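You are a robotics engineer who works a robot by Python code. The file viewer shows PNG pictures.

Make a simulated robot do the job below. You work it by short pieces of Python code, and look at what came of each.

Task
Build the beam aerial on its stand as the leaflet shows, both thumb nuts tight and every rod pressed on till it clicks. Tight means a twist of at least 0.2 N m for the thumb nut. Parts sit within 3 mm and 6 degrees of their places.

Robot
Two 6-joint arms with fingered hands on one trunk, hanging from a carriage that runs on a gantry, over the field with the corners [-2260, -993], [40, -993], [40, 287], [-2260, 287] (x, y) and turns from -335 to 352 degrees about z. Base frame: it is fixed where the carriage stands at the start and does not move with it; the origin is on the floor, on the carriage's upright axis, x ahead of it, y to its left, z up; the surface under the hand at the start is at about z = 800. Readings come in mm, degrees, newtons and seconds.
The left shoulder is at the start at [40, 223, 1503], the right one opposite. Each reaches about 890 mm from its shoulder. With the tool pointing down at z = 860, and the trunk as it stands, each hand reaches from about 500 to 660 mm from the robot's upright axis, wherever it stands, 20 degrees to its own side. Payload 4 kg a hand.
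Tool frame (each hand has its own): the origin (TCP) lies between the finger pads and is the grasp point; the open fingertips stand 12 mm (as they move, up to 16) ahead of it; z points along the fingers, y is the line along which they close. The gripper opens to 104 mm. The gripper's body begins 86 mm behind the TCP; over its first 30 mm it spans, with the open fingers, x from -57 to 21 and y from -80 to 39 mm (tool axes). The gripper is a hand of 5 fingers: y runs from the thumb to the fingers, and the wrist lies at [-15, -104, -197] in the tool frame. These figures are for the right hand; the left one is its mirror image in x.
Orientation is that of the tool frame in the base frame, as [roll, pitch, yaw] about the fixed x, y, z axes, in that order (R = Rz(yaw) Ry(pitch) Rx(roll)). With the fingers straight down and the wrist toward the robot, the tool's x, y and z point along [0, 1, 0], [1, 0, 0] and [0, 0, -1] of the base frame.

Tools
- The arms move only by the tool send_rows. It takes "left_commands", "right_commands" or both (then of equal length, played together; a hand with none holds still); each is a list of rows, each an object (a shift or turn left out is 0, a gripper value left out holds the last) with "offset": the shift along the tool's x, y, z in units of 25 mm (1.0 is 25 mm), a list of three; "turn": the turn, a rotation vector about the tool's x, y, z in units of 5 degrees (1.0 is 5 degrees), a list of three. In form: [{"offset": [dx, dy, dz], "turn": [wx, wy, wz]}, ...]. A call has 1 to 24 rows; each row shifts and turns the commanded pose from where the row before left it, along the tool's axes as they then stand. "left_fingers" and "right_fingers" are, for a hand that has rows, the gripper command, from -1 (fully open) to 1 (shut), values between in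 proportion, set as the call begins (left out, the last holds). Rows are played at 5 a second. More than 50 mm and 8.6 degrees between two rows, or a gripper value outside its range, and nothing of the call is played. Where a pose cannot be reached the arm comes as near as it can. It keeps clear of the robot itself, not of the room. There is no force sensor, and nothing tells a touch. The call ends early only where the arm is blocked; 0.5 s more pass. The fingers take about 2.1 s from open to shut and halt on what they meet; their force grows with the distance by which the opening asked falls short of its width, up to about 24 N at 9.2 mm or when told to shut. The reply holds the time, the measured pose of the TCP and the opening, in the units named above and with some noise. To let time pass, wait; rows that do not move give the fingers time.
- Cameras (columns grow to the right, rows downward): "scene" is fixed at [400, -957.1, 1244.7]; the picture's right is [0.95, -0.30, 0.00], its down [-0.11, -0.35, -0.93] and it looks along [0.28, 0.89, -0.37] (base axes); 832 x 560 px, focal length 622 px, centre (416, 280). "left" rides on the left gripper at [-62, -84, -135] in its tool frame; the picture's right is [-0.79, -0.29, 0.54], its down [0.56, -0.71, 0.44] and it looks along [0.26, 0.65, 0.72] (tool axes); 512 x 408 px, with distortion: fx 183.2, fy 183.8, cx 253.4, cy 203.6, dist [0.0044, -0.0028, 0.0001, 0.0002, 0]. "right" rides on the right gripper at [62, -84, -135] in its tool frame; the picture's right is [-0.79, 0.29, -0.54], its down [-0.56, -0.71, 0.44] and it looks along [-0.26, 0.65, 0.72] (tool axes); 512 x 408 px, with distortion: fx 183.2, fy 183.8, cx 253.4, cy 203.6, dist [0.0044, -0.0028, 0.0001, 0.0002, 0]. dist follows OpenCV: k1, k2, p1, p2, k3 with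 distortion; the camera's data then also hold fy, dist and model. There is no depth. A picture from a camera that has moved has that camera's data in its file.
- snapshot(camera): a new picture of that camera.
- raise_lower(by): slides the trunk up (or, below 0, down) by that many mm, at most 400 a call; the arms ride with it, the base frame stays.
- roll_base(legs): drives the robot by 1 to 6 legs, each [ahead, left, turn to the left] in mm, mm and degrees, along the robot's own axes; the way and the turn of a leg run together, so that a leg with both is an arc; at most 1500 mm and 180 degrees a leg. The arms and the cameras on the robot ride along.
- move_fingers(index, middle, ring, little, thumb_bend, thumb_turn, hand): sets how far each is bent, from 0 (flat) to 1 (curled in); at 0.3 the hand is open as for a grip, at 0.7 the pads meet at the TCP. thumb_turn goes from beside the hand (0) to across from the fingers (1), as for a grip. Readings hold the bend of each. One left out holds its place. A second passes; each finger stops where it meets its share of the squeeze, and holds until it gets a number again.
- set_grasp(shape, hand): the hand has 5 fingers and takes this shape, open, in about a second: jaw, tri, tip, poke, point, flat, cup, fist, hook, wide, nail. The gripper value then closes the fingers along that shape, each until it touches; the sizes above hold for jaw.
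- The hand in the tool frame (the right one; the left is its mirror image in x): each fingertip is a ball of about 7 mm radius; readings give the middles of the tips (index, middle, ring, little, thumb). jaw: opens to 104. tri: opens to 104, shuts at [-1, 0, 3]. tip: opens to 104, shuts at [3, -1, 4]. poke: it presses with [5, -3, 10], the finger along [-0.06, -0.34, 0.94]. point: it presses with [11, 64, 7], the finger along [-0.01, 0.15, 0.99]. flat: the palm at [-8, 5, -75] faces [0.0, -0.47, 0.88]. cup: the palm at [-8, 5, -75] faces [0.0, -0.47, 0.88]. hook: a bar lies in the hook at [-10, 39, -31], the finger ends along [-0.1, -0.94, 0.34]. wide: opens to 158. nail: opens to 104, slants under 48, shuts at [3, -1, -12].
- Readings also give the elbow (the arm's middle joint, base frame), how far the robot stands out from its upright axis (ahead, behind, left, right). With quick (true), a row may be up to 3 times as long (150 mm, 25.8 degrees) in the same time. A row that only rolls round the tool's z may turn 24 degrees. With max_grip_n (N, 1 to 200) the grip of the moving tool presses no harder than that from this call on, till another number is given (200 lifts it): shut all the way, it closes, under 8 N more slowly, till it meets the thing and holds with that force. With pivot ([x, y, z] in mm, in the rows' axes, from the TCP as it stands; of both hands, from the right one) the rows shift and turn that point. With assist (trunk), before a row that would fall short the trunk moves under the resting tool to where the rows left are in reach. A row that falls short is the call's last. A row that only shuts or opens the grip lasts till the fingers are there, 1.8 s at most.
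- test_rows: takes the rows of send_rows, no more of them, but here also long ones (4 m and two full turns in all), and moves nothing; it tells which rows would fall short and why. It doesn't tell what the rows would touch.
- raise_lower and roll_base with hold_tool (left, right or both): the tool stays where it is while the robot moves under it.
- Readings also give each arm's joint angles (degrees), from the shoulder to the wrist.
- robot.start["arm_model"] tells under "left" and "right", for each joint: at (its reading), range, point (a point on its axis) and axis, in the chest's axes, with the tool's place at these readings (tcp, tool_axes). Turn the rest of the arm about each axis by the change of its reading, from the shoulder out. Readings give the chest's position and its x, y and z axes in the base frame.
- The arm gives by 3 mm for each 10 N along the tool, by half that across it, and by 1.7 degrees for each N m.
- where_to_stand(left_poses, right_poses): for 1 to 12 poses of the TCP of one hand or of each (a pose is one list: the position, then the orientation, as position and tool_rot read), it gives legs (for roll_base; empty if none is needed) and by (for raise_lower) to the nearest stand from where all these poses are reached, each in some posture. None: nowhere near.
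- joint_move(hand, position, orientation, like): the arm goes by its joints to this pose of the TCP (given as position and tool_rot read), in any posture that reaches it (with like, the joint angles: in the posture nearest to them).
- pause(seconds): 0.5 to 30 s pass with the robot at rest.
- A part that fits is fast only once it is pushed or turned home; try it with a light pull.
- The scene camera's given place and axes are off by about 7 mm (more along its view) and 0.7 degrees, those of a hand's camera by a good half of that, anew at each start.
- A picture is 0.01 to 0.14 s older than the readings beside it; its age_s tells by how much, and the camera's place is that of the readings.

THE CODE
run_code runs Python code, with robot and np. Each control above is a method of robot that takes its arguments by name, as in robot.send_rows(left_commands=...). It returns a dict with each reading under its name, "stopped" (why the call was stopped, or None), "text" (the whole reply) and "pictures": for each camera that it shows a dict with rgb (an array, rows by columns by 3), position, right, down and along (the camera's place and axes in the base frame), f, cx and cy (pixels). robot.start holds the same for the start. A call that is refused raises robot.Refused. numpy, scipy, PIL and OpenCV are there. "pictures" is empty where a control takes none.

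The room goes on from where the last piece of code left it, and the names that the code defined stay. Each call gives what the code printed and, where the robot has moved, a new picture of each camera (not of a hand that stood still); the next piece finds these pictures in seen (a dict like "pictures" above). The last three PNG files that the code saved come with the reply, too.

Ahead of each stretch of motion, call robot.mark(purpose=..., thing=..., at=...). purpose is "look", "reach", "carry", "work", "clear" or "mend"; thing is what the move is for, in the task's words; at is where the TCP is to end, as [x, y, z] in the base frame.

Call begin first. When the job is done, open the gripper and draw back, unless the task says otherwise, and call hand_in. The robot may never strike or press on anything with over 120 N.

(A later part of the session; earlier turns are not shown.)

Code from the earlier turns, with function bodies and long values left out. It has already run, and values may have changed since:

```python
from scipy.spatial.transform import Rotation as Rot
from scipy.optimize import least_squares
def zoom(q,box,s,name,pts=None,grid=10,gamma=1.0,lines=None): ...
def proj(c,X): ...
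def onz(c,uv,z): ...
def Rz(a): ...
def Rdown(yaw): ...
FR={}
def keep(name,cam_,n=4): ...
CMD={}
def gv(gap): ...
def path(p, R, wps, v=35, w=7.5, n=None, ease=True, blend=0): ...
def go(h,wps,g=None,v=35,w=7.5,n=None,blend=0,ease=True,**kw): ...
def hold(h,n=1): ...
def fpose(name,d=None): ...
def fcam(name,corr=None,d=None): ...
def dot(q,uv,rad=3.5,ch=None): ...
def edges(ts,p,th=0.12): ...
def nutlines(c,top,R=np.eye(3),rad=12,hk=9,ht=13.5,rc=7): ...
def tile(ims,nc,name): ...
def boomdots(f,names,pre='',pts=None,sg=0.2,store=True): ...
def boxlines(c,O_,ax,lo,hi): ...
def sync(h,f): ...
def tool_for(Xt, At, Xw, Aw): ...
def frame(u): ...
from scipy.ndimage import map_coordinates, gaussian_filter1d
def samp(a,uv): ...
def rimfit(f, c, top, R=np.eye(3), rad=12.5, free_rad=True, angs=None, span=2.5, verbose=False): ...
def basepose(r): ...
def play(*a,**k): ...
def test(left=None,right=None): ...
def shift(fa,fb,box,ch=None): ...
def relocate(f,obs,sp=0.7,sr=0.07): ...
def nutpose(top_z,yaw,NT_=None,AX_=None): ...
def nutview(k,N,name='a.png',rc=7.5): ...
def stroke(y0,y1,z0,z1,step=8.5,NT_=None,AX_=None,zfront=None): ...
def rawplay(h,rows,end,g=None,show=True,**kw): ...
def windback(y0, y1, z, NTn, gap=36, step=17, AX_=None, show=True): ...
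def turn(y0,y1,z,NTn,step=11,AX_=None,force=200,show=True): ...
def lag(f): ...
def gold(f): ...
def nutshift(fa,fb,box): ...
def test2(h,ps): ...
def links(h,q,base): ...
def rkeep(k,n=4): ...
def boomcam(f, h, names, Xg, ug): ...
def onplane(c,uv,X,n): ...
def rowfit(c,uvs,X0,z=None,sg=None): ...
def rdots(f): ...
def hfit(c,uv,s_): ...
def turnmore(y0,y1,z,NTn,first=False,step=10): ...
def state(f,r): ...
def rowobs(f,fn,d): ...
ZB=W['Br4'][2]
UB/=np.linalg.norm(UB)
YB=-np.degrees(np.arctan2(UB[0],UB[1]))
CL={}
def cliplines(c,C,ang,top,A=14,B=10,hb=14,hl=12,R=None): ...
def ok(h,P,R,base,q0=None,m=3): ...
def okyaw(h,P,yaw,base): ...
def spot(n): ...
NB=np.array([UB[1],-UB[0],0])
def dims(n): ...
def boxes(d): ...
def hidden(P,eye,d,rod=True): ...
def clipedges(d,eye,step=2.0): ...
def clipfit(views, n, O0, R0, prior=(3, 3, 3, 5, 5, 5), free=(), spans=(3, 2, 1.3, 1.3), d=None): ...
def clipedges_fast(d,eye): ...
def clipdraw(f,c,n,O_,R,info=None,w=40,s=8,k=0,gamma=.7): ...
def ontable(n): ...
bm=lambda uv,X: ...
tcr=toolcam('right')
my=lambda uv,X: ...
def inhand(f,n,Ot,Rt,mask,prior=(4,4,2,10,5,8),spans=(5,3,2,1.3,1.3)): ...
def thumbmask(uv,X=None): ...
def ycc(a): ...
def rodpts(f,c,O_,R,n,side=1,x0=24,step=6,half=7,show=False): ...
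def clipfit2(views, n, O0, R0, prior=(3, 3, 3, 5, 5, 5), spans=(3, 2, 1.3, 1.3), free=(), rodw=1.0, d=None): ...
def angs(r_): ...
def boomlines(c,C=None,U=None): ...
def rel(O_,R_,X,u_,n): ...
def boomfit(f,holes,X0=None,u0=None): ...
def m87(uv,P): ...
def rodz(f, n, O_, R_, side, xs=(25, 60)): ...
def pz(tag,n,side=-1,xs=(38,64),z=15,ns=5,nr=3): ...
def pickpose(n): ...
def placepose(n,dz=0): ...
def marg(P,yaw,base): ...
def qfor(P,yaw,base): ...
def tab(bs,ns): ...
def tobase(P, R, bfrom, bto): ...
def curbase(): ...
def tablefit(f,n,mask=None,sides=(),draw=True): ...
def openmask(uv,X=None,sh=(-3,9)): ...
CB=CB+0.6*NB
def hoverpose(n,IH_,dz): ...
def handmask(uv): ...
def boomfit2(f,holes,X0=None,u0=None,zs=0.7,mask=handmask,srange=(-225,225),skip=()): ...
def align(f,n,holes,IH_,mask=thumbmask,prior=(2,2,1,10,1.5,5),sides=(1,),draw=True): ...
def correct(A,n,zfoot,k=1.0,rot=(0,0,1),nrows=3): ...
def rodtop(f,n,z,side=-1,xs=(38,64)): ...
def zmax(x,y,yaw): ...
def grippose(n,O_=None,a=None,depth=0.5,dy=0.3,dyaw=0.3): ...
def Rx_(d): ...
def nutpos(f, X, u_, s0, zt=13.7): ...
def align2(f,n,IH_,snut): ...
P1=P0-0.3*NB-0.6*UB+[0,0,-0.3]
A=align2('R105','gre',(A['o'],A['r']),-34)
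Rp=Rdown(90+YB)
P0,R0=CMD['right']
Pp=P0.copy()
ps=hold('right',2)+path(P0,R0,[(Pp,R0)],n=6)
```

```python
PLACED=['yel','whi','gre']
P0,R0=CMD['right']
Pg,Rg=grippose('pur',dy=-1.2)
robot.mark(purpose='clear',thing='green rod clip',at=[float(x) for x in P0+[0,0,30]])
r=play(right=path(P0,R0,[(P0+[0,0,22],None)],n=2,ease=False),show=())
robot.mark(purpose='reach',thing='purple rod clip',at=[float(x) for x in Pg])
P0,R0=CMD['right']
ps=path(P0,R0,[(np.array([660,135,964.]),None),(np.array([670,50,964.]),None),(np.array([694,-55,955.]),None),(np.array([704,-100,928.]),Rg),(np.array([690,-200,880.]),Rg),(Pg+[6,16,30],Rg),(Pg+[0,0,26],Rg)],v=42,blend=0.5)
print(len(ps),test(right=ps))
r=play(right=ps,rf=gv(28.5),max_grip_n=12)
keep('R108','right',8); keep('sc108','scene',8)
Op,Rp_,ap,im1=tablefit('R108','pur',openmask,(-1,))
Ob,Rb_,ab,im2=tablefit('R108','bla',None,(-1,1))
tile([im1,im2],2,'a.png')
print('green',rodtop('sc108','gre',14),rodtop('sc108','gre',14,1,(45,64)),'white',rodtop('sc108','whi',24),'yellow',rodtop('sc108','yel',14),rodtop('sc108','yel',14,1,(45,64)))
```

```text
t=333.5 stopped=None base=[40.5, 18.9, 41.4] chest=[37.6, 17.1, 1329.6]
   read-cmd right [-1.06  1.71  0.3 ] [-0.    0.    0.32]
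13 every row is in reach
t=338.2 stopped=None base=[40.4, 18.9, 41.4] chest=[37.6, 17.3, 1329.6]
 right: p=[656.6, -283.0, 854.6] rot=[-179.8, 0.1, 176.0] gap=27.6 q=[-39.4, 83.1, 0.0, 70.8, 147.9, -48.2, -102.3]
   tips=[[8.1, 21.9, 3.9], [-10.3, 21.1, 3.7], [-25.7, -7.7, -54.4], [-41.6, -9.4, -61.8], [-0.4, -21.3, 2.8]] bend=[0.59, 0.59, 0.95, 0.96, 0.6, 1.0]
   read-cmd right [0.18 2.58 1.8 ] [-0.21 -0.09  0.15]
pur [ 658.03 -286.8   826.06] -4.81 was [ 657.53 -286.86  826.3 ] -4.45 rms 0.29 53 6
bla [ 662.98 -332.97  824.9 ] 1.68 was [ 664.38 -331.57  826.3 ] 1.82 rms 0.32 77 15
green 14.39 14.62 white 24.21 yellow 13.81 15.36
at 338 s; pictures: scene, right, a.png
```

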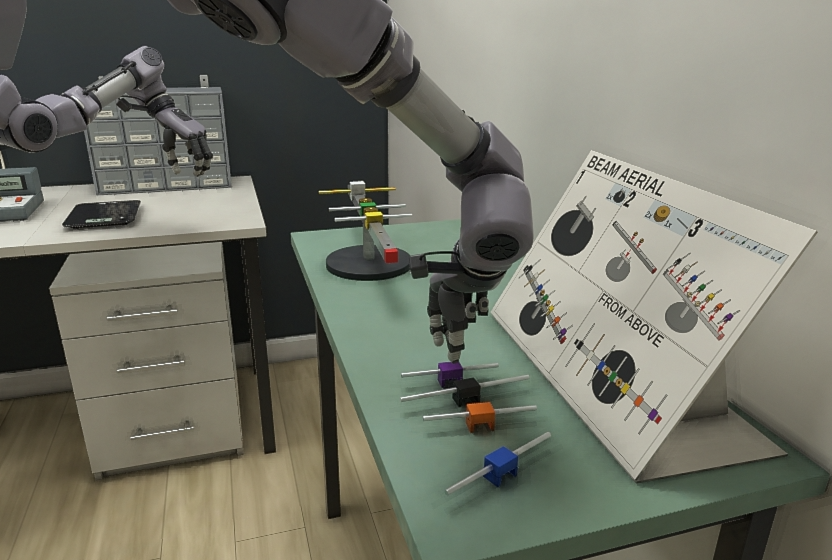

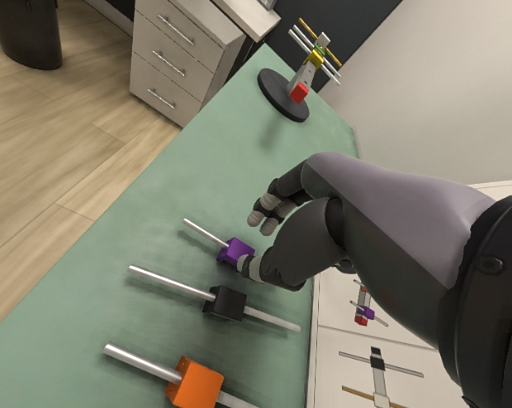

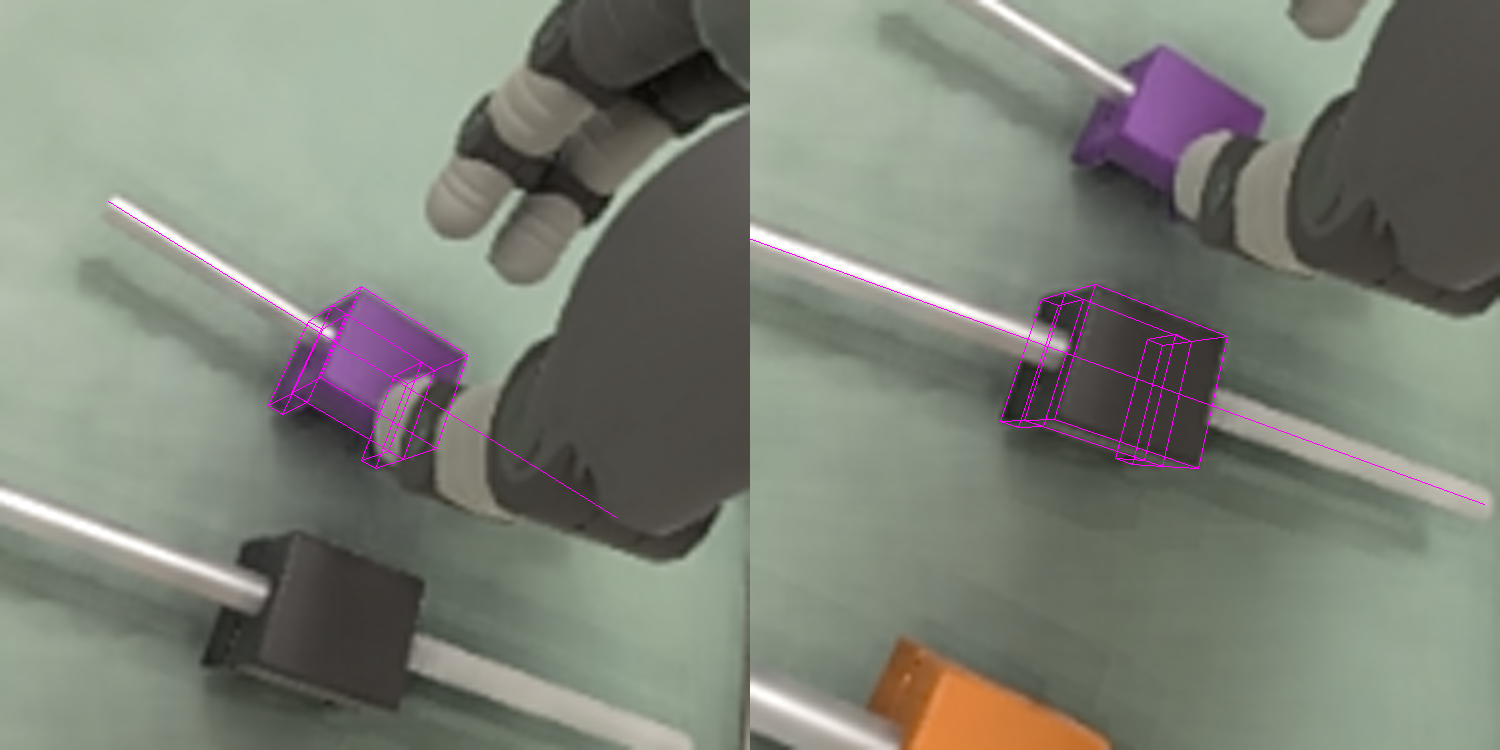

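```python
CL['bla']['c']=np.r_[Ob[:2],820.3]; CL['bla']['ang']=ab
Op[2]=826.3
Pg,Rg=grippose('pur',Op,ap,depth=0.3,dy=0.3); print(Pg)
r=go('right',[(Pg+[0,0,14],Rg),(Pg,Rg)],v=9)
def graspcheck(tag,n,O_,R_):
    keep('R'+tag,'right',6); p,R=fpose('R'+tag); Ot,Rt=R.T@(O_-p),R.T@R_@np.diag([-1.,-1,1]); print('by pose',Ot,angs(Rt))
    o,r_,info=clipfit2([('R'+tag,tcr,openmask,(1,))],n,Ot,Rt,prior=(3,3,.5,.5,.5,3)); print('by picture',o,angs(r_))
    return o,r_,info
o,r_,info=graspcheck('109','pur',Op,Rp_)
clipdraw('R109',tcr,'pur',o,r_,info,w=70,s=7).save('a.png')
```

```text
[ 656.81 -287.    826.6 ]
t=339.6 stopped=None base=[40.5, 18.9, 41.4] chest=[37.7, 17.2, 1329.6]
 right: p=[658.0, -286.3, 827.1] rot=[-179.9, -0.1, 175.6] gap=27.6 q=[-28.6, 73.3, 0.0, 67.7, 131.5, -52.8, -96.3]
   tips=[[8.1, 21.9, 3.9], [-10.3, 21.1, 3.7], [-25.7, -7.7, -54.4], [-41.6, -9.4, -61.8], [-0.4, -21.3, 2.8]] bend=[0.59, 0.59, 0.95, 0.96, 0.6, 1.0]
   read-cmd right [1.19 0.7  0.5 ] [-0.09  0.11  0.11]
by pose [-0.58 -0.29  0.3 ] [-0.08 -0.15  0.35]
by picture [-0.49 -1.01  0.36] [-0.06 -0.3   0.14]
at 340 s; pictures: scene, right, a.png
```

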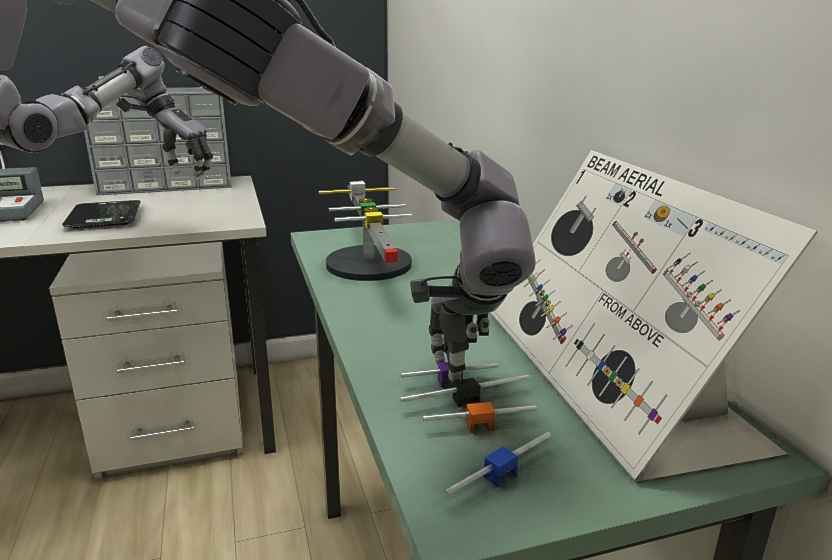

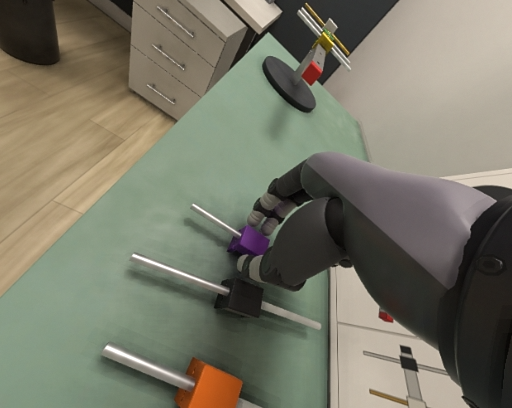

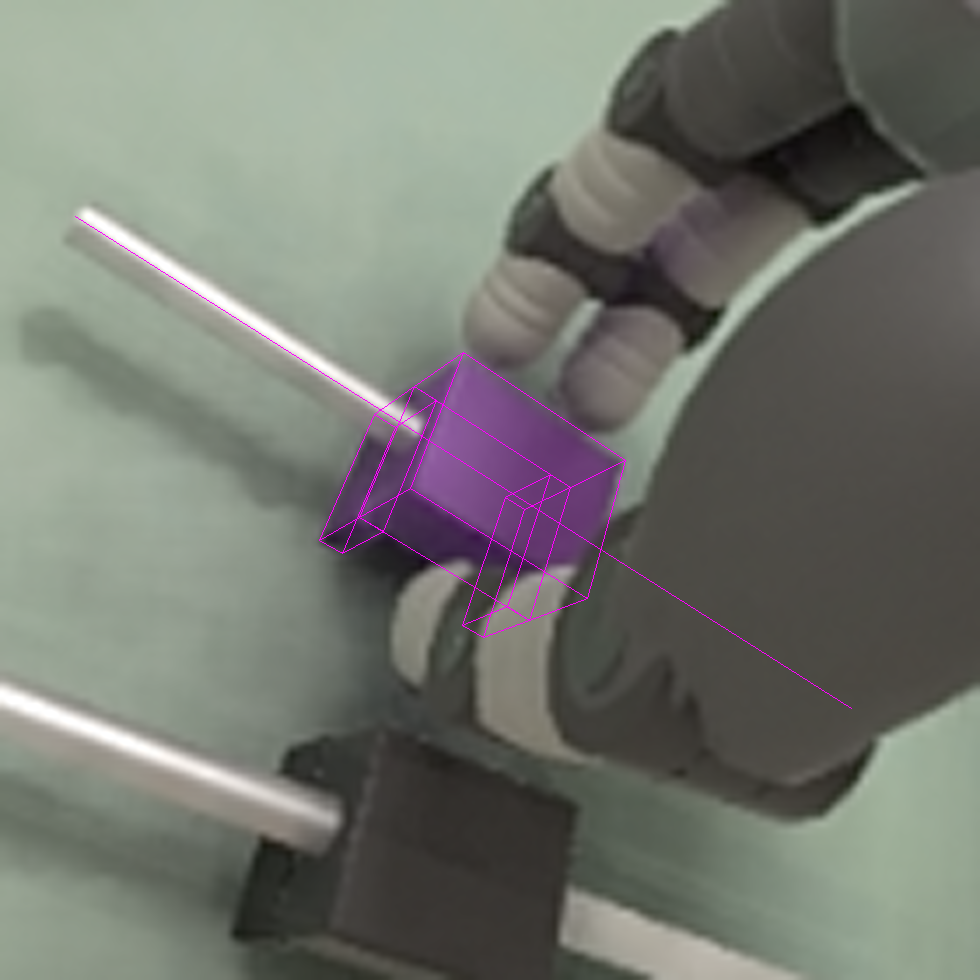

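```python
r=play(right=hold('right',1),rf=1,max_grip_n=12)
keep('R110','right',8)
o,r_,info=clipfit2([('R110',tcr,thumbmask,(1,))],'pur',o,r_,prior=(3,3,.6,10,1,5)); print(o,angs(r_),info['rms'],info['n'])
assert 14<r['right_finger_gap']<21 and np.abs(angs(r_)).max()<6
IH=(o,r_)
BIAS=-0.8*NB-2.3*UB+np.array([0,0,0.5])
Ph,Rh=hoverpose('pur',IH,3.5); Ph=Ph+BIAS; print(Ph,Rot.from_matrix(Rh).as_euler('xyz',degrees=True))
P0,R0=CMD['right']
robot.mark(purpose='carry',thing='purple rod clip',at=[float(x) for x in Ph-[0,0,15.7]])
ps=path(P0,R0,[(P0+[0,0,10],None)],n=1,ease=False)
ps+=path(P0+[0,0,10],R0,[(np.array([672,-255,858.]),None),(np.array([692,-170,892.]),None),(np.array([700,-105,932.]),Rh),(np.array([682,-58,956.]),Rh),(Ph+[6,0,16],Rh),(Ph+[0,0,5],Rh)],v=36,blend=0.5)+[(Ph+[0,0,1.5],Rh),(Ph,Rh)]
print(len(ps),test(right=ps)); print(np.array([p for p,R in ps]))
r=play(right=ps)
keep('R111','right',10); keep('sc111','scene',8)
tile([zoom(FR['R111'],(170,140,330,340),5,None,gamma=.7),zoom(FR['sc111'],(340,190,440,290),10,None,gamma=.6)],2,'a.png')
```

```text
t=340.9 stopped=None base=[40.4, 18.9, 41.4] chest=[37.6, 17.2, 1329.6]
 right: p=[657.8, -286.4, 827.1] rot=[-179.8, -0.1, 175.6] gap=18.7 q=[-28.7, 73.4, 0.0, 67.8, 131.6, -52.7, -96.3]
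   tips=[[7.8, 16.8, 4.4], [-10.3, 16.1, 4.1], [-26.1, -6.9, -61.1], [-41.5, -9.3, -64.9], [0.1, -16.0, 3.0]] bend=[0.63, 0.63, 0.98, 0.99, 0.63, 1.0]
   read-cmd right [0.99 0.6  0.5 ] [-0.19  0.12  0.11]
[-0.69 -0.54  0.39] [ 1.48 -0.36  3.2 ] 0.30477313919281335 43
[641.74 -29.75 940.52] [178.51  -0.32 179.38]
14 every row is in reach
[[ 656.81 -287.    836.6 ]
 [ 663.53 -272.85  846.07]
 [ 674.08 -245.46  861.63]
 [ 681.33 -215.37  873.85]
 [ 688.42 -185.18  885.94]
 [ 693.73 -155.88  900.7 ]
 [ 697.21 -127.68  918.04]
 [ 696.95  -99.13  934.83]
 [ 686.88  -70.96  949.33]
 [ 667.15  -45.75  956.23]
 [ 647.46  -31.04  953.11]
 [ 641.74  -29.75  945.52]
 [ 641.74  -29.75  942.02]
 [ 641.74  -29.75  940.52]]
t=344.0 stopped=None base=[40.4, 18.9, 41.4] chest=[37.6, 17.2, 1329.6]
 right: p=[642.2, -28.1, 942.3] rot=[178.6, -0.4, 179.5] gap=16.9 q=[-11.3, 66.6, 0.0, 109.5, 87.1, -54.7, -38.0]
   tips=[[7.8, 16.8, 4.4], [-10.3, 16.1, 4.1], [-26.8, -5.2, -64.4], [-42.4, -6.5, -70.4], [0.1, -16.0, 3.0]] bend=[0.63, 0.63, 1.0, 1.0, 0.64, 1.0]
   read-cmd right [0.46 1.65 1.78] [-0.09  0.08  0.12]
at 344 s; pictures: scene, right, a.png
```

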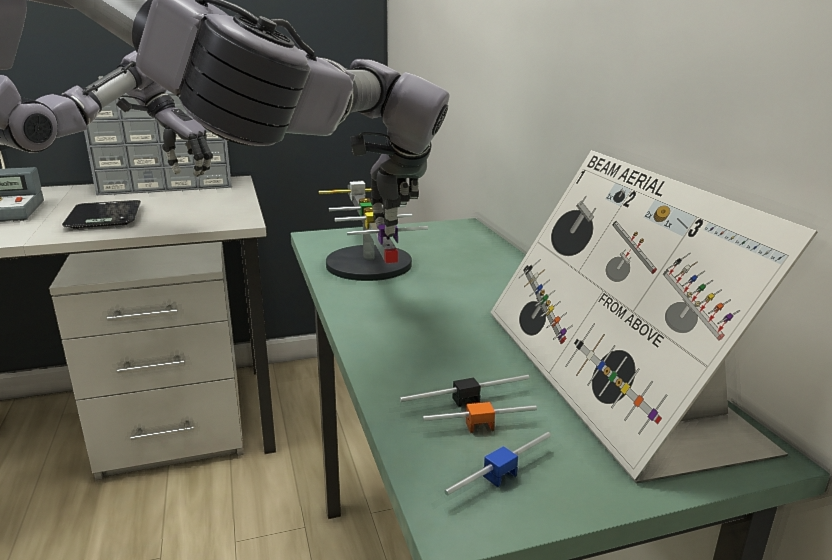

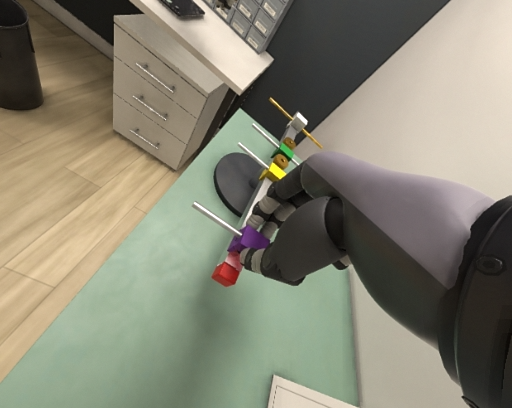

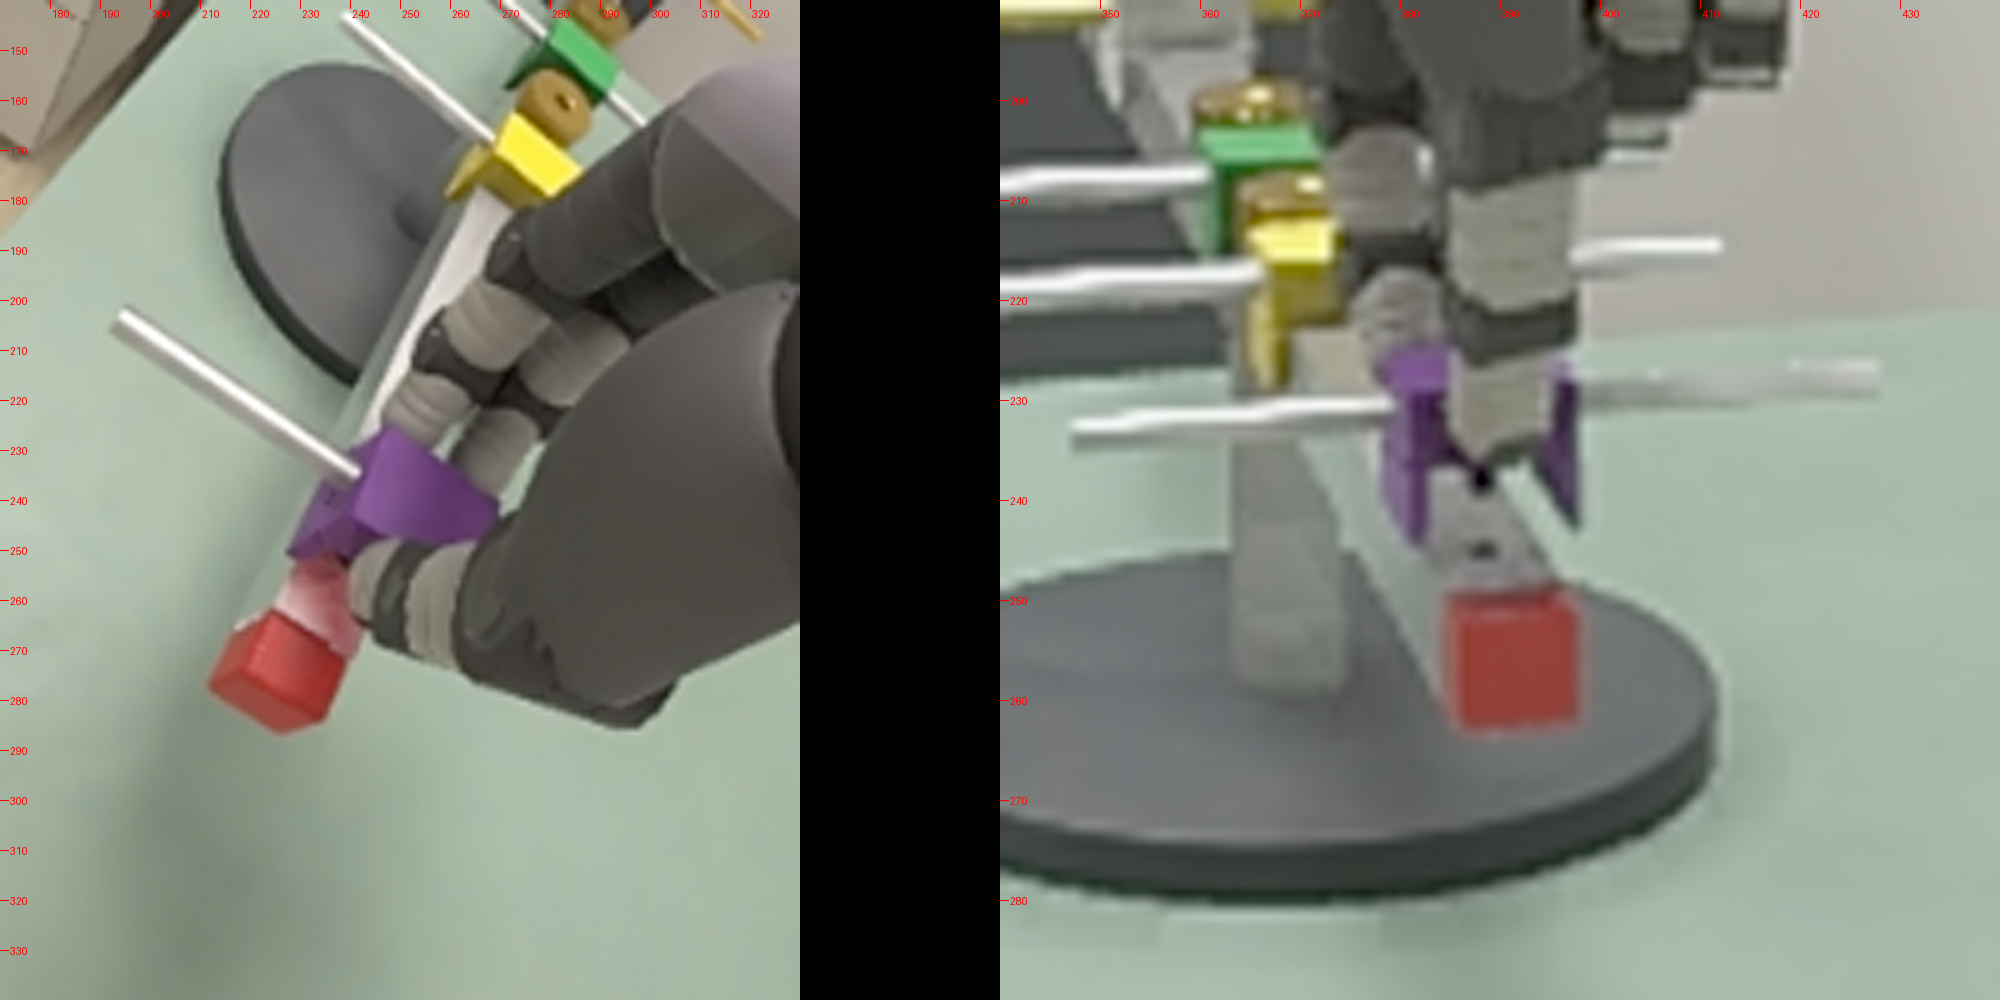

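```python
def capfit(f,X,u_,v0,free,sgn=-1,mask=handmask):
    # cap box: v=(dN,dU,half width,length); its outer end at sgn*236+dU
    c=fcam(f); a=FR[f]['f32']; N=np.cross(u_,[0,0,1.]); N/=np.linalg.norm(N); v=np.array(v0,float)
    tt=np.linspace(.15,.85,8)
    def P(v):
        w=v[2]; e=sgn*236+v[1]; i=e-sgn*v[3]; z1=-10+w; z0=-10-w
        E=[((-w,e,z1),(w,e,z1)),((-w,i,z1),(w,i,z1)),((-w,e,z1),(-w,i,z1)),((w,e,z1),(w,i,z1)),((-w,e,z0),(w,e,z0)),((w,e,z0),(w,e,z1)),((-w,e,z0),(-w,e,z1)),((-w,e,z0),(-w,i,z0))]
        Q=np.array([np.array(p)+(np.array(q)-p)*t for p,q in E for t in tt]); T=np.array([np.array(q)-p for p,q in E for t in tt])
        B=np.c_[N,u_,[0,0,1.]]; return X+N*v[0]+Q@B.T,T@B.T
    for span in (3,2,1.3):
        Q,T=P(v); uv=proj(c,Q); t=proj(c,Q+T*.01)-uv; t/=np.linalg.norm(t,axis=1)[:,None]; nr=np.c_[-t[:,1],t[:,0]]
        idx=np.where(~mask(uv))[0] if mask else np.arange(len(uv)); ts=np.arange(-span-.5,span+.51,.1); q=uv[idx,None,:]+ts[None,:,None]*nr[idx,None,:]
        pr=np.stack([np.sqrt(np.clip(map_coordinates(a[...,k_],[q[...,1]-.5,q[...,0]-.5],order=1,mode='nearest'),0,None)) for k_ in range(3)],-1)
        g=np.linalg.norm(np.gradient(gaussian_filter1d(pr,4,axis=1),axis=1),axis=2)*np.exp(-.5*(ts/(1.5*span))**2)
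        kk=g[:,5:-5].argmax(1)+5; good=(kk>5)&(kk<len(ts)-6); I=idx[good]; m=uv[I]+ts[kk[good],None]*nr[I]
        def res(x):
            vv=v.copy(); vv[free]=x; return ((proj(c,P(vv)[0][I])-m)*nr[I]).sum(1)/.35
        v[free]=least_squares(res,v[free],loss='cauchy').x
    return v,m
PL=PLACED; PLACED=['yel']
X,u_,bi=boomfit2('R91',['r1','r2'],mask=lambda uv:(uv[:,1]>172)|(uv[:,0]>305)&(uv[:,1]>150)); print(X-CB,bi['hres'])
vc,m=capfit('R91',X,u_,(0,0,10.5,12),[0,1,2,3],mask=lambda uv:(uv[:,1]>175)); print('cap in R91',vc)
im1=zoom(FR['R91'],(255,130,305,190),14,None,gamma=.7,pts=list(m)+list(bi['obs'].values()))
PLACED=PL
A=align('R111','pur',[],IH,draw=False)
v1,m=capfit('R111',A['X'],A['u'],vc,[0,1,2,3]); print(v1)
v2,m=capfit('R111',A['X'],A['u'],vc,[0,1]); print(v2)
tile([im1,zoom(FR['R111'],(205,240,255,300),14,None,gamma=.7,pts=list(m))],2,'a.png')
Oy,Ry,inf=clipfit2([('R111',fcam('R111'),lambda uv,X:handmask(uv),())],'yel',A['X']-68*A['u']+[0,0,13.7],Rz(YB),prior=(2,3,.3,.5,.5,1)); print('yellow',rel(Oy,Ry,A['X'],A['u'],'yel'))
```

```text
[-0.59  7.86 -0.15] [ 0.09  0.14 -0.12 -0.4 ]
cap in R91 [-1.57  0.72  8.99 14.72]
R111 pose-cmd [-0.06  1.1   1.2 ] boom [ 0.42 -0.01  0.07] -3.39 w 1.91 rms 0.55 42 holes []
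  in hand [-0.64 -0.69  0.69] [ 0.97 -1.61  2.96] rms 0.41 43 6 
   {'top': array([-2.92, -1.33, 30.65]), 'foot': array([-2.33, -1.11,  4.86]), 'ang': array([ 0.48, -1.31, -0.1 ])}
[ -3.47  -0.57   9.9  535.8 ]
[-2.95 -0.83  8.99 14.72]
yellow {'top': array([-1.29, -1.22, 13.68]), 'foot': array([ -1.26,  -1.2 , -12.12]), 'ang': array([ 0.04, -0.07,  2.  ])}
at 344 s; pictures: a.png
```

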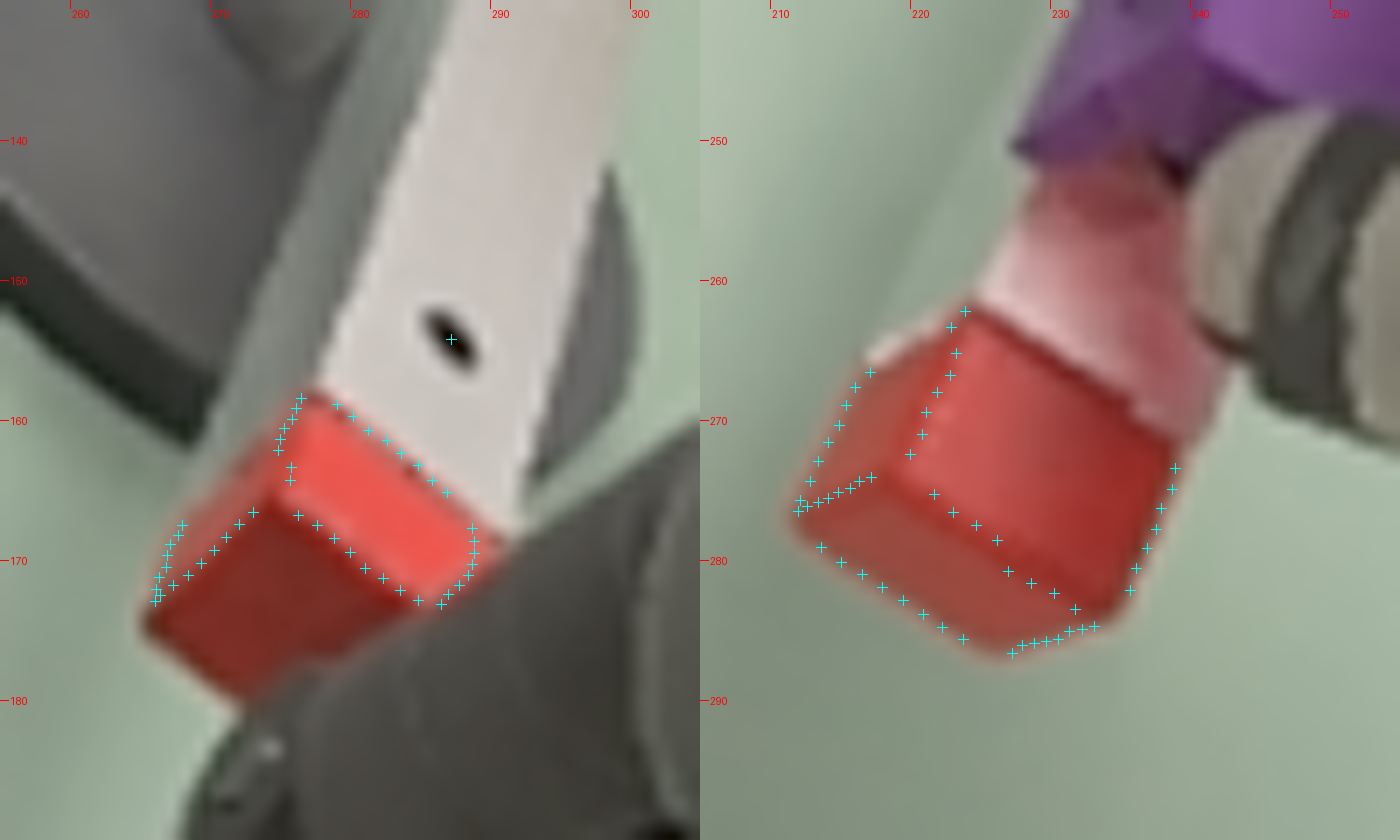

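```python
vc,m=capfit('R111',CB,UB,(-1.5,-1.5,10.5,14),[0,1,2,3]); print(vc)
ims=[zoom(FR['R111'],(205,240,255,300),14,None,gamma=.7,pts=list(m),lines=[proj(fcam('R111'),CB+UB*(-204+vc[1])+NB*vc[0]+3*(np.cos(np.linspace(0,6.3,20))[:,None]*UB+np.sin(np.linspace(0,6.3,20))[:,None]*NB))])]
for f in ['R83b','R80','R91']:
    c=fcam(f); uv=dot(FR[f],proj(c,CB-204*UB),7 if f!='R91' else 4); H=onz(c,uv,ZB); print(f,(H-(CB-204*UB))@np.c_[NB,UB])
    s=np.arange(-250,-205,.1); prof=[]
    for n_ in np.arange(-6,6.1,1):
        q=proj(c,H+UB*(s+204)[:,None]+NB*n_+[0,0,vc[2]-10]); prof.append([map_coordinates(FR[f]['f32'][...,k],[q[:,1]-.5,q[:,0]-.5],order=1) for k in range(3)])
    pr=np.mean(prof,0); g=np.abs(np.gradient(gaussian_filter1d(pr[1],3))); gr=np.abs(np.gradient(gaussian_filter1d(pr[0],3)))
    i1=np.where((s>-228)&(s<-214))[0]; i2=np.where((s>-243)&(s<-229))[0]
    print('   inner edge',s[i1[g[i1].argmax()]],'outer',s[i2[(g+gr)[i2].argmax()]])
    u0=uv.astype(int); ims.append(zoom(FR[f],(u0[0]-20,u0[1]-25,u0[0]+50,u0[1]+35),10,None,gamma=.8,pts=[uv]))
tile(ims,2,'a.png')
```

```text
[ -1.76  -0.74   9.94 -70.41]
R83b [-0.63  1.13]
   inner edge -222.20000000000158 outer -234.60000000000088
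R80 [-0.54  1.97]
   inner edge -222.1000000000016 outer -234.1000000000009
R91 [-0.74 -3.2 ]
   inner edge -221.7000000000016 outer -236.1000000000008
at 344 s; pictures: a.png
```

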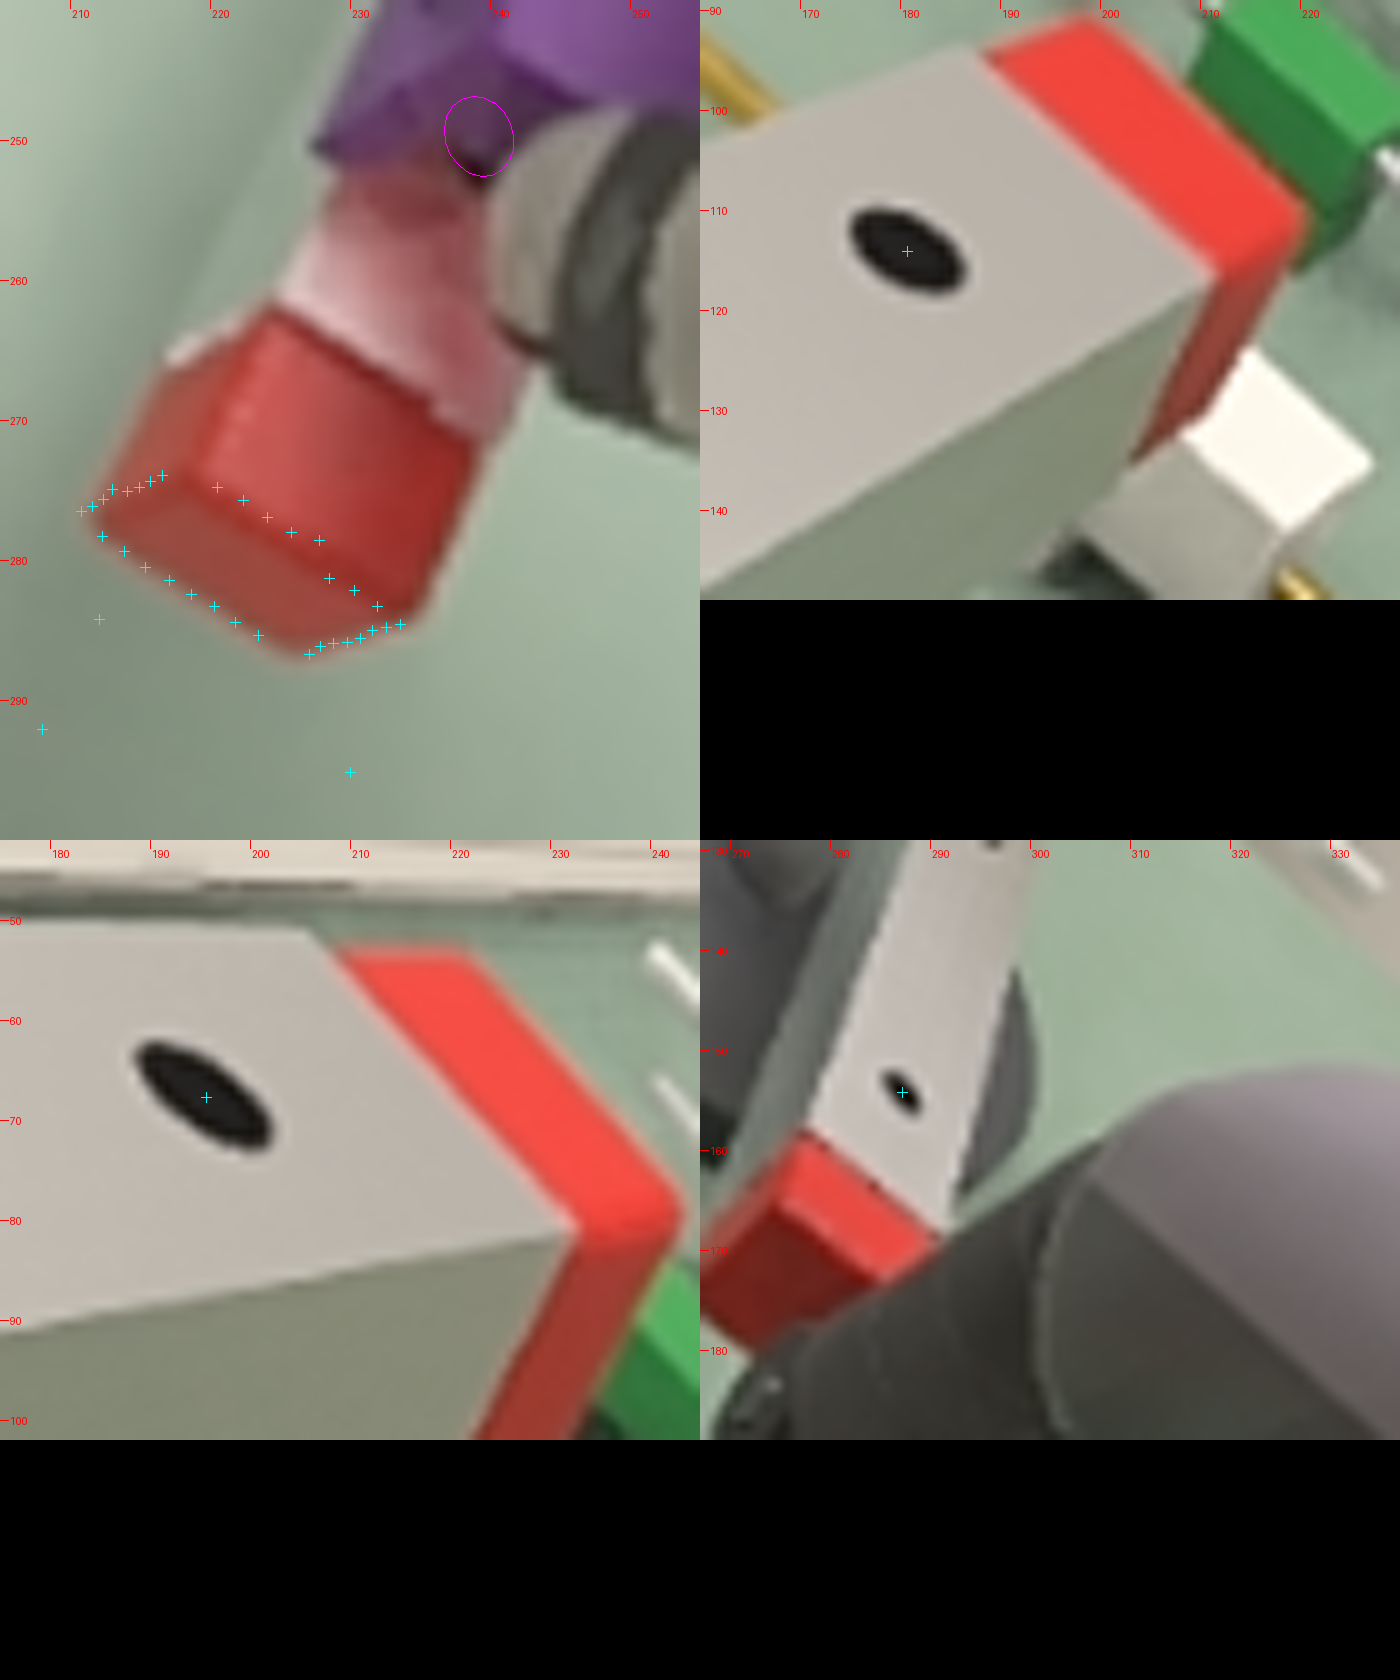

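```python
def edgescan(f,P,d,span=4,ch=None):
    # P: points on an expected edge, d: direction across it; offset (mm) of the strongest colour step
    c=fcam(f); ts=np.arange(-span,span+.01,.05); prof=[]
    for X in P:
        q=proj(c,X+ts[:,None]*d); prof.append([np.sqrt(map_coordinates(FR[f]['f32'][...,k],[q[:,1]-.5,q[:,0]-.5],order=1).clip(0)) for k in range(3)])
    pr=np.mean(prof,0); g=np.linalg.norm(np.gradient(gaussian_filter1d(pr,8,axis=1),axis=1),axis=0); g[:10]=0; g[-10:]=0
    k=g.argmax(); w=np.clip(g-0.6*g[k],0,None)*(np.abs(ts-ts[k])<1.5); return float((w*ts).sum()/w.sum())
def endalign(f,n,IH_,sg=-1):
    p,R=fpose(f)
    dU=edgescan(f,[CB+UB*(sg*222-1.5)+NB*(x-1.3) for x in np.arange(-6,3.1,1)],UB)-1.5
    e1=edgescan(f,[CB+UB*(s+dU)+NB*(-11.3) for s in np.arange(-221,-212,1.)],NB,3)-1.3
    e2=edgescan(f,[CB+UB*(s+dU)+NB*(8.7) for s in np.arange(-221.5,-217,.5)],NB,3)-1.3
    e3=edgescan(f,[CB+UB*(s+dU)+NB*(-11.3) for s in np.arange(-165,-140,1.)],NB,3)-1.3
    e4=edgescan(f,[CB+UB*(s+dU)+NB*(-11.3) for s in np.arange(-125,-90,1.)],NB,3)-1.3
    print(f,'pose-cmd',p-CMD['right'][0],'dU',round(dU,2),'near edge',round(e1,2),'far edge',round(e2,2),'further along',round(e3,2),round(e4,2))
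    X=CB+UB*dU+NB*((e1+e2)/2*.7+.3*e3)
    o2,r2,info=clipfit2([(f,tcr,thumbmask,(1,))],n,IH_[0],IH_[1],prior=(2,2,.6,10,1,5))
    O_=p+R@o2; R_=R@r2; q=rel(O_,R_,X,UB,n); print('  in hand',o2,angs(r2),'\n  ',q)
    return dict(q,X=X,u=UB,o=o2,r=r2,O=O_,R=R_,info=info)
A=endalign('R111','pur',IH)
cS=fcam('sc111'); print(dot(FR['sc111'],(388.3,245),2.6),proj(cS,spot('pur')))
zoom(FR['sc111'],(372,218,404,254),24,'a.png',gamma=.7)
```

```text
R111 pose-cmd [-0.06  1.1   1.2 ] dU -1.82 near edge -0.62 far edge -0.8 further along -0.64 -0.42
  in hand [-0.62 -0.83  0.5 ] [ 0.78 -1.51  2.9 ] 
   {'top': array([-0.3 ,  0.32, 30.89]), 'foot': array([0.24, 0.63, 5.09]), 'ang': array([ 0.68, -1.2 ,  0.39])}
[388.29 245.06] [388.53 245.08]
at 344 s; pictures: a.png
```

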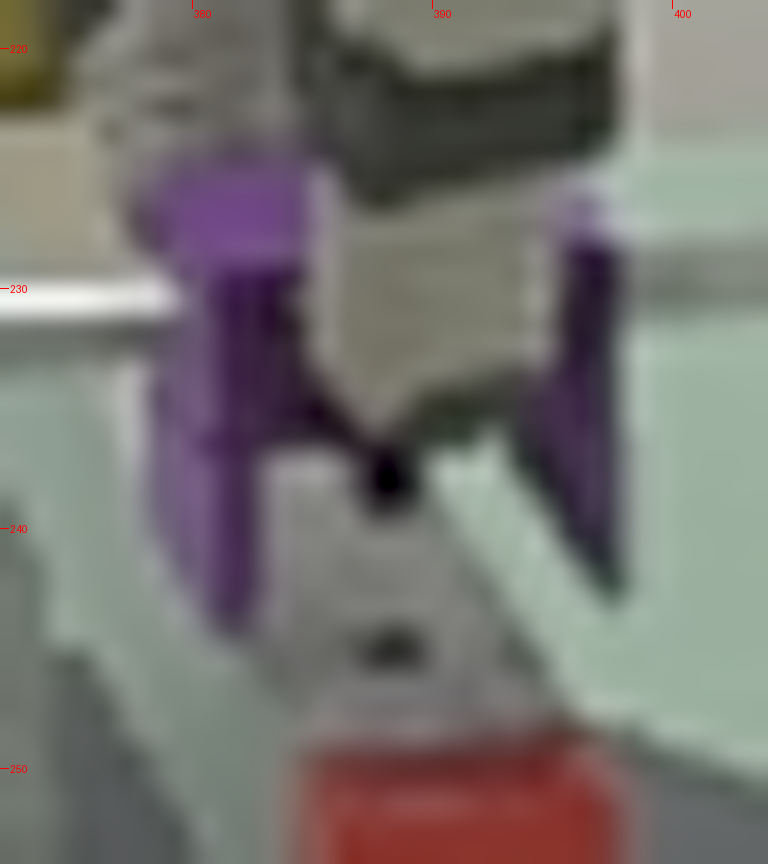

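```python
Pn,Rn=correct(A,'pur',1.0,k=0.7,rot=(0.7,0.8,1)); print(Pn-CMD['right'][0])
r=go('right',[(Pn,Rn)],n=3)
keep('R112','right',10); keep('sc112','scene',6)
A=endalign('R112','pur',(A['o'],A['r']))
zoom(FR['sc112'],(372,218,404,254),24,'a.png',gamma=.7)
```

```text
[ 0.23 -0.24 -4.08]
t=344.8 stopped=None base=[40.4, 18.9, 41.4] chest=[37.6, 17.3, 1329.6]
 right: p=[641.2, -29.8, 938.0] rot=[179.2, -1.5, 178.8] gap=16.9 q=[-9.7, 64.4, 0.0, 108.2, 86.3, -57.6, -37.9]
   tips=[[7.8, 16.8, 4.4], [-10.3, 16.1, 4.1], [-26.8, -5.2, -64.4], [-42.4, -6.5, -70.4], [0.1, -16.0, 3.0]] bend=[0.63, 0.63, 1.0, 1.0, 0.64, 1.0]
   read-cmd right [-0.77  0.19  1.55] [-0.26  0.21 -0.18]
R112 pose-cmd [-0.41 -0.02  0.25] dU -2.74 near edge -1.17 far edge -2.24 further along -1.26 -1.1
  in hand [-0.61 -0.77  0.57] [ 0.76 -1.49  2.79] 
   {'top': array([ 0.53, -0.08, 25.79]), 'foot': array([ 0.53, -0.03, -0.01]), 'ang': array([ 0.09,  0.02, -0.03])}
at 345 s; pictures: scene, right, a.png
```

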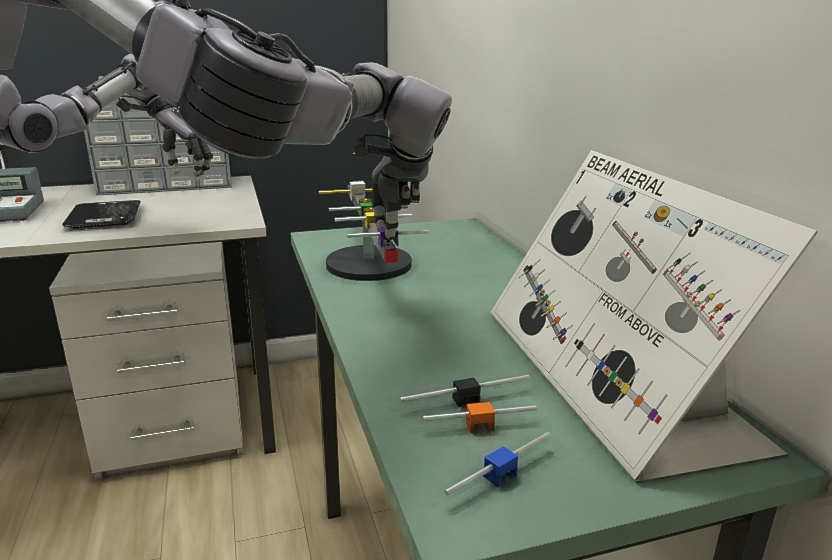

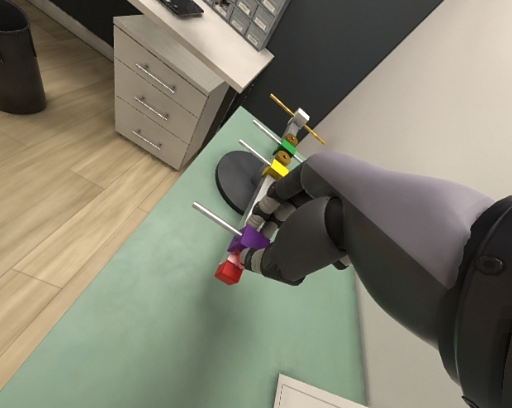

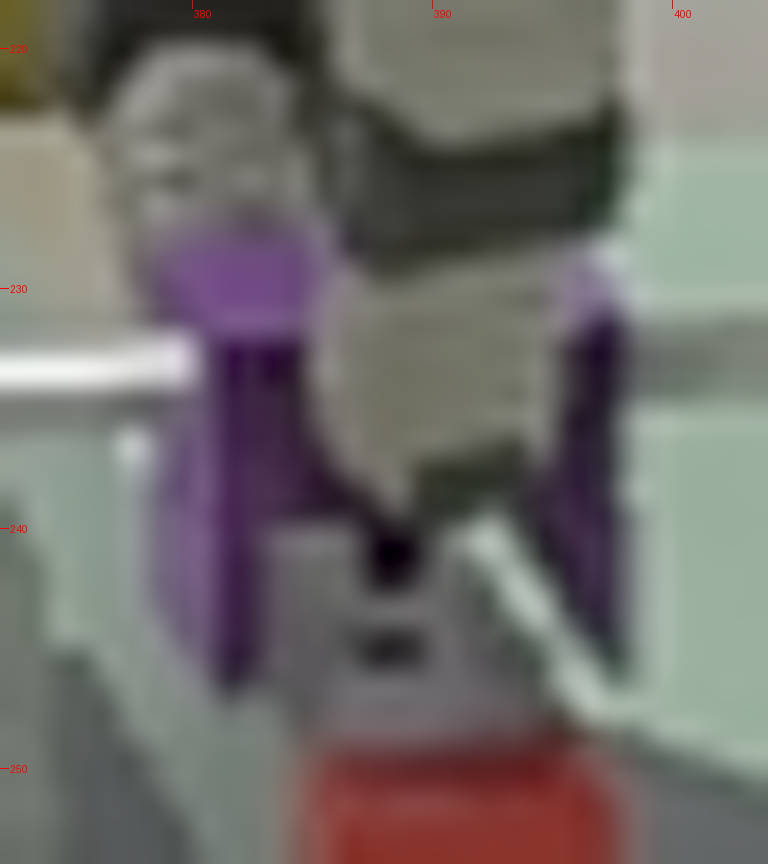

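```python
P0,R0=CMD['right']
r=go('right',[(P0-0.1*NB+[0,0,-9.0],None)],n=5)
keep('R113','right',8); keep('sc113','scene',6)
A=endalign('R113','pur',(A['o'],A['r']))
def standmove(fa,fb):
    out={}
    for k,box in dict(white=(316,183,346,197),cap=(383,250,401,265),discL=(322,252,345,280),discR=(398,250,415,278),nut=(357,196,374,208)).items():
        try: out[k]=shift(fa,fb,box)[0].round(2)
        except Exception as e: out[k]=None
    print(fa,fb,out)
standmove('sc112','sc113')
zoom(FR['sc113'],(372,218,404,254),24,'a.png',gamma=.7)
```

```text
t=346.1 stopped=None base=[40.4, 18.9, 41.4] chest=[37.6, 17.1, 1329.6]
 right: p=[640.3, -29.0, 926.7] rot=[179.2, -1.5, 179.0] gap=17.4 q=[-8.9, 62.0, 0.0, 107.2, 84.6, -58.9, -38.8]
   tips=[[7.8, 16.8, 4.4], [-10.3, 16.1, 4.1], [-26.8, -5.2, -64.4], [-42.4, -6.5, -70.4], [0.1, -16.0, 3.0]] bend=[0.63, 0.63, 1.0, 1.0, 0.64, 1.0]
   read-cmd right [-1.57  0.98 -0.75] [-0.26  0.21  0.02]
R113 pose-cmd [-0.27  1.15 -0.44] dU -2.22 near edge -1.5 far edge 0.05 further along -1.51 -1.25
  in hand [-0.69 -0.93  0.65] [ 0.94 -1.56  3.01] 
   {'top': array([-0.04,  0.41, 16.  ]), 'foot': array([ 0.  ,  0.39, -9.8 ]), 'ang': array([-0.06, -0.09, -0.21])}
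sc112 sc113 {'white': array([0.23, 0.03], dtype=float32), 'cap': array([-0.08,  0.41], dtype=float32), 'discL': array([ 0., -0.], dtype=float32), 'discR': array([0.01, 0.  ], dtype=float32), 'nut': array([-0.01,  0.05], dtype=float32)}
at 346 s; pictures: scene, right, a.png
```

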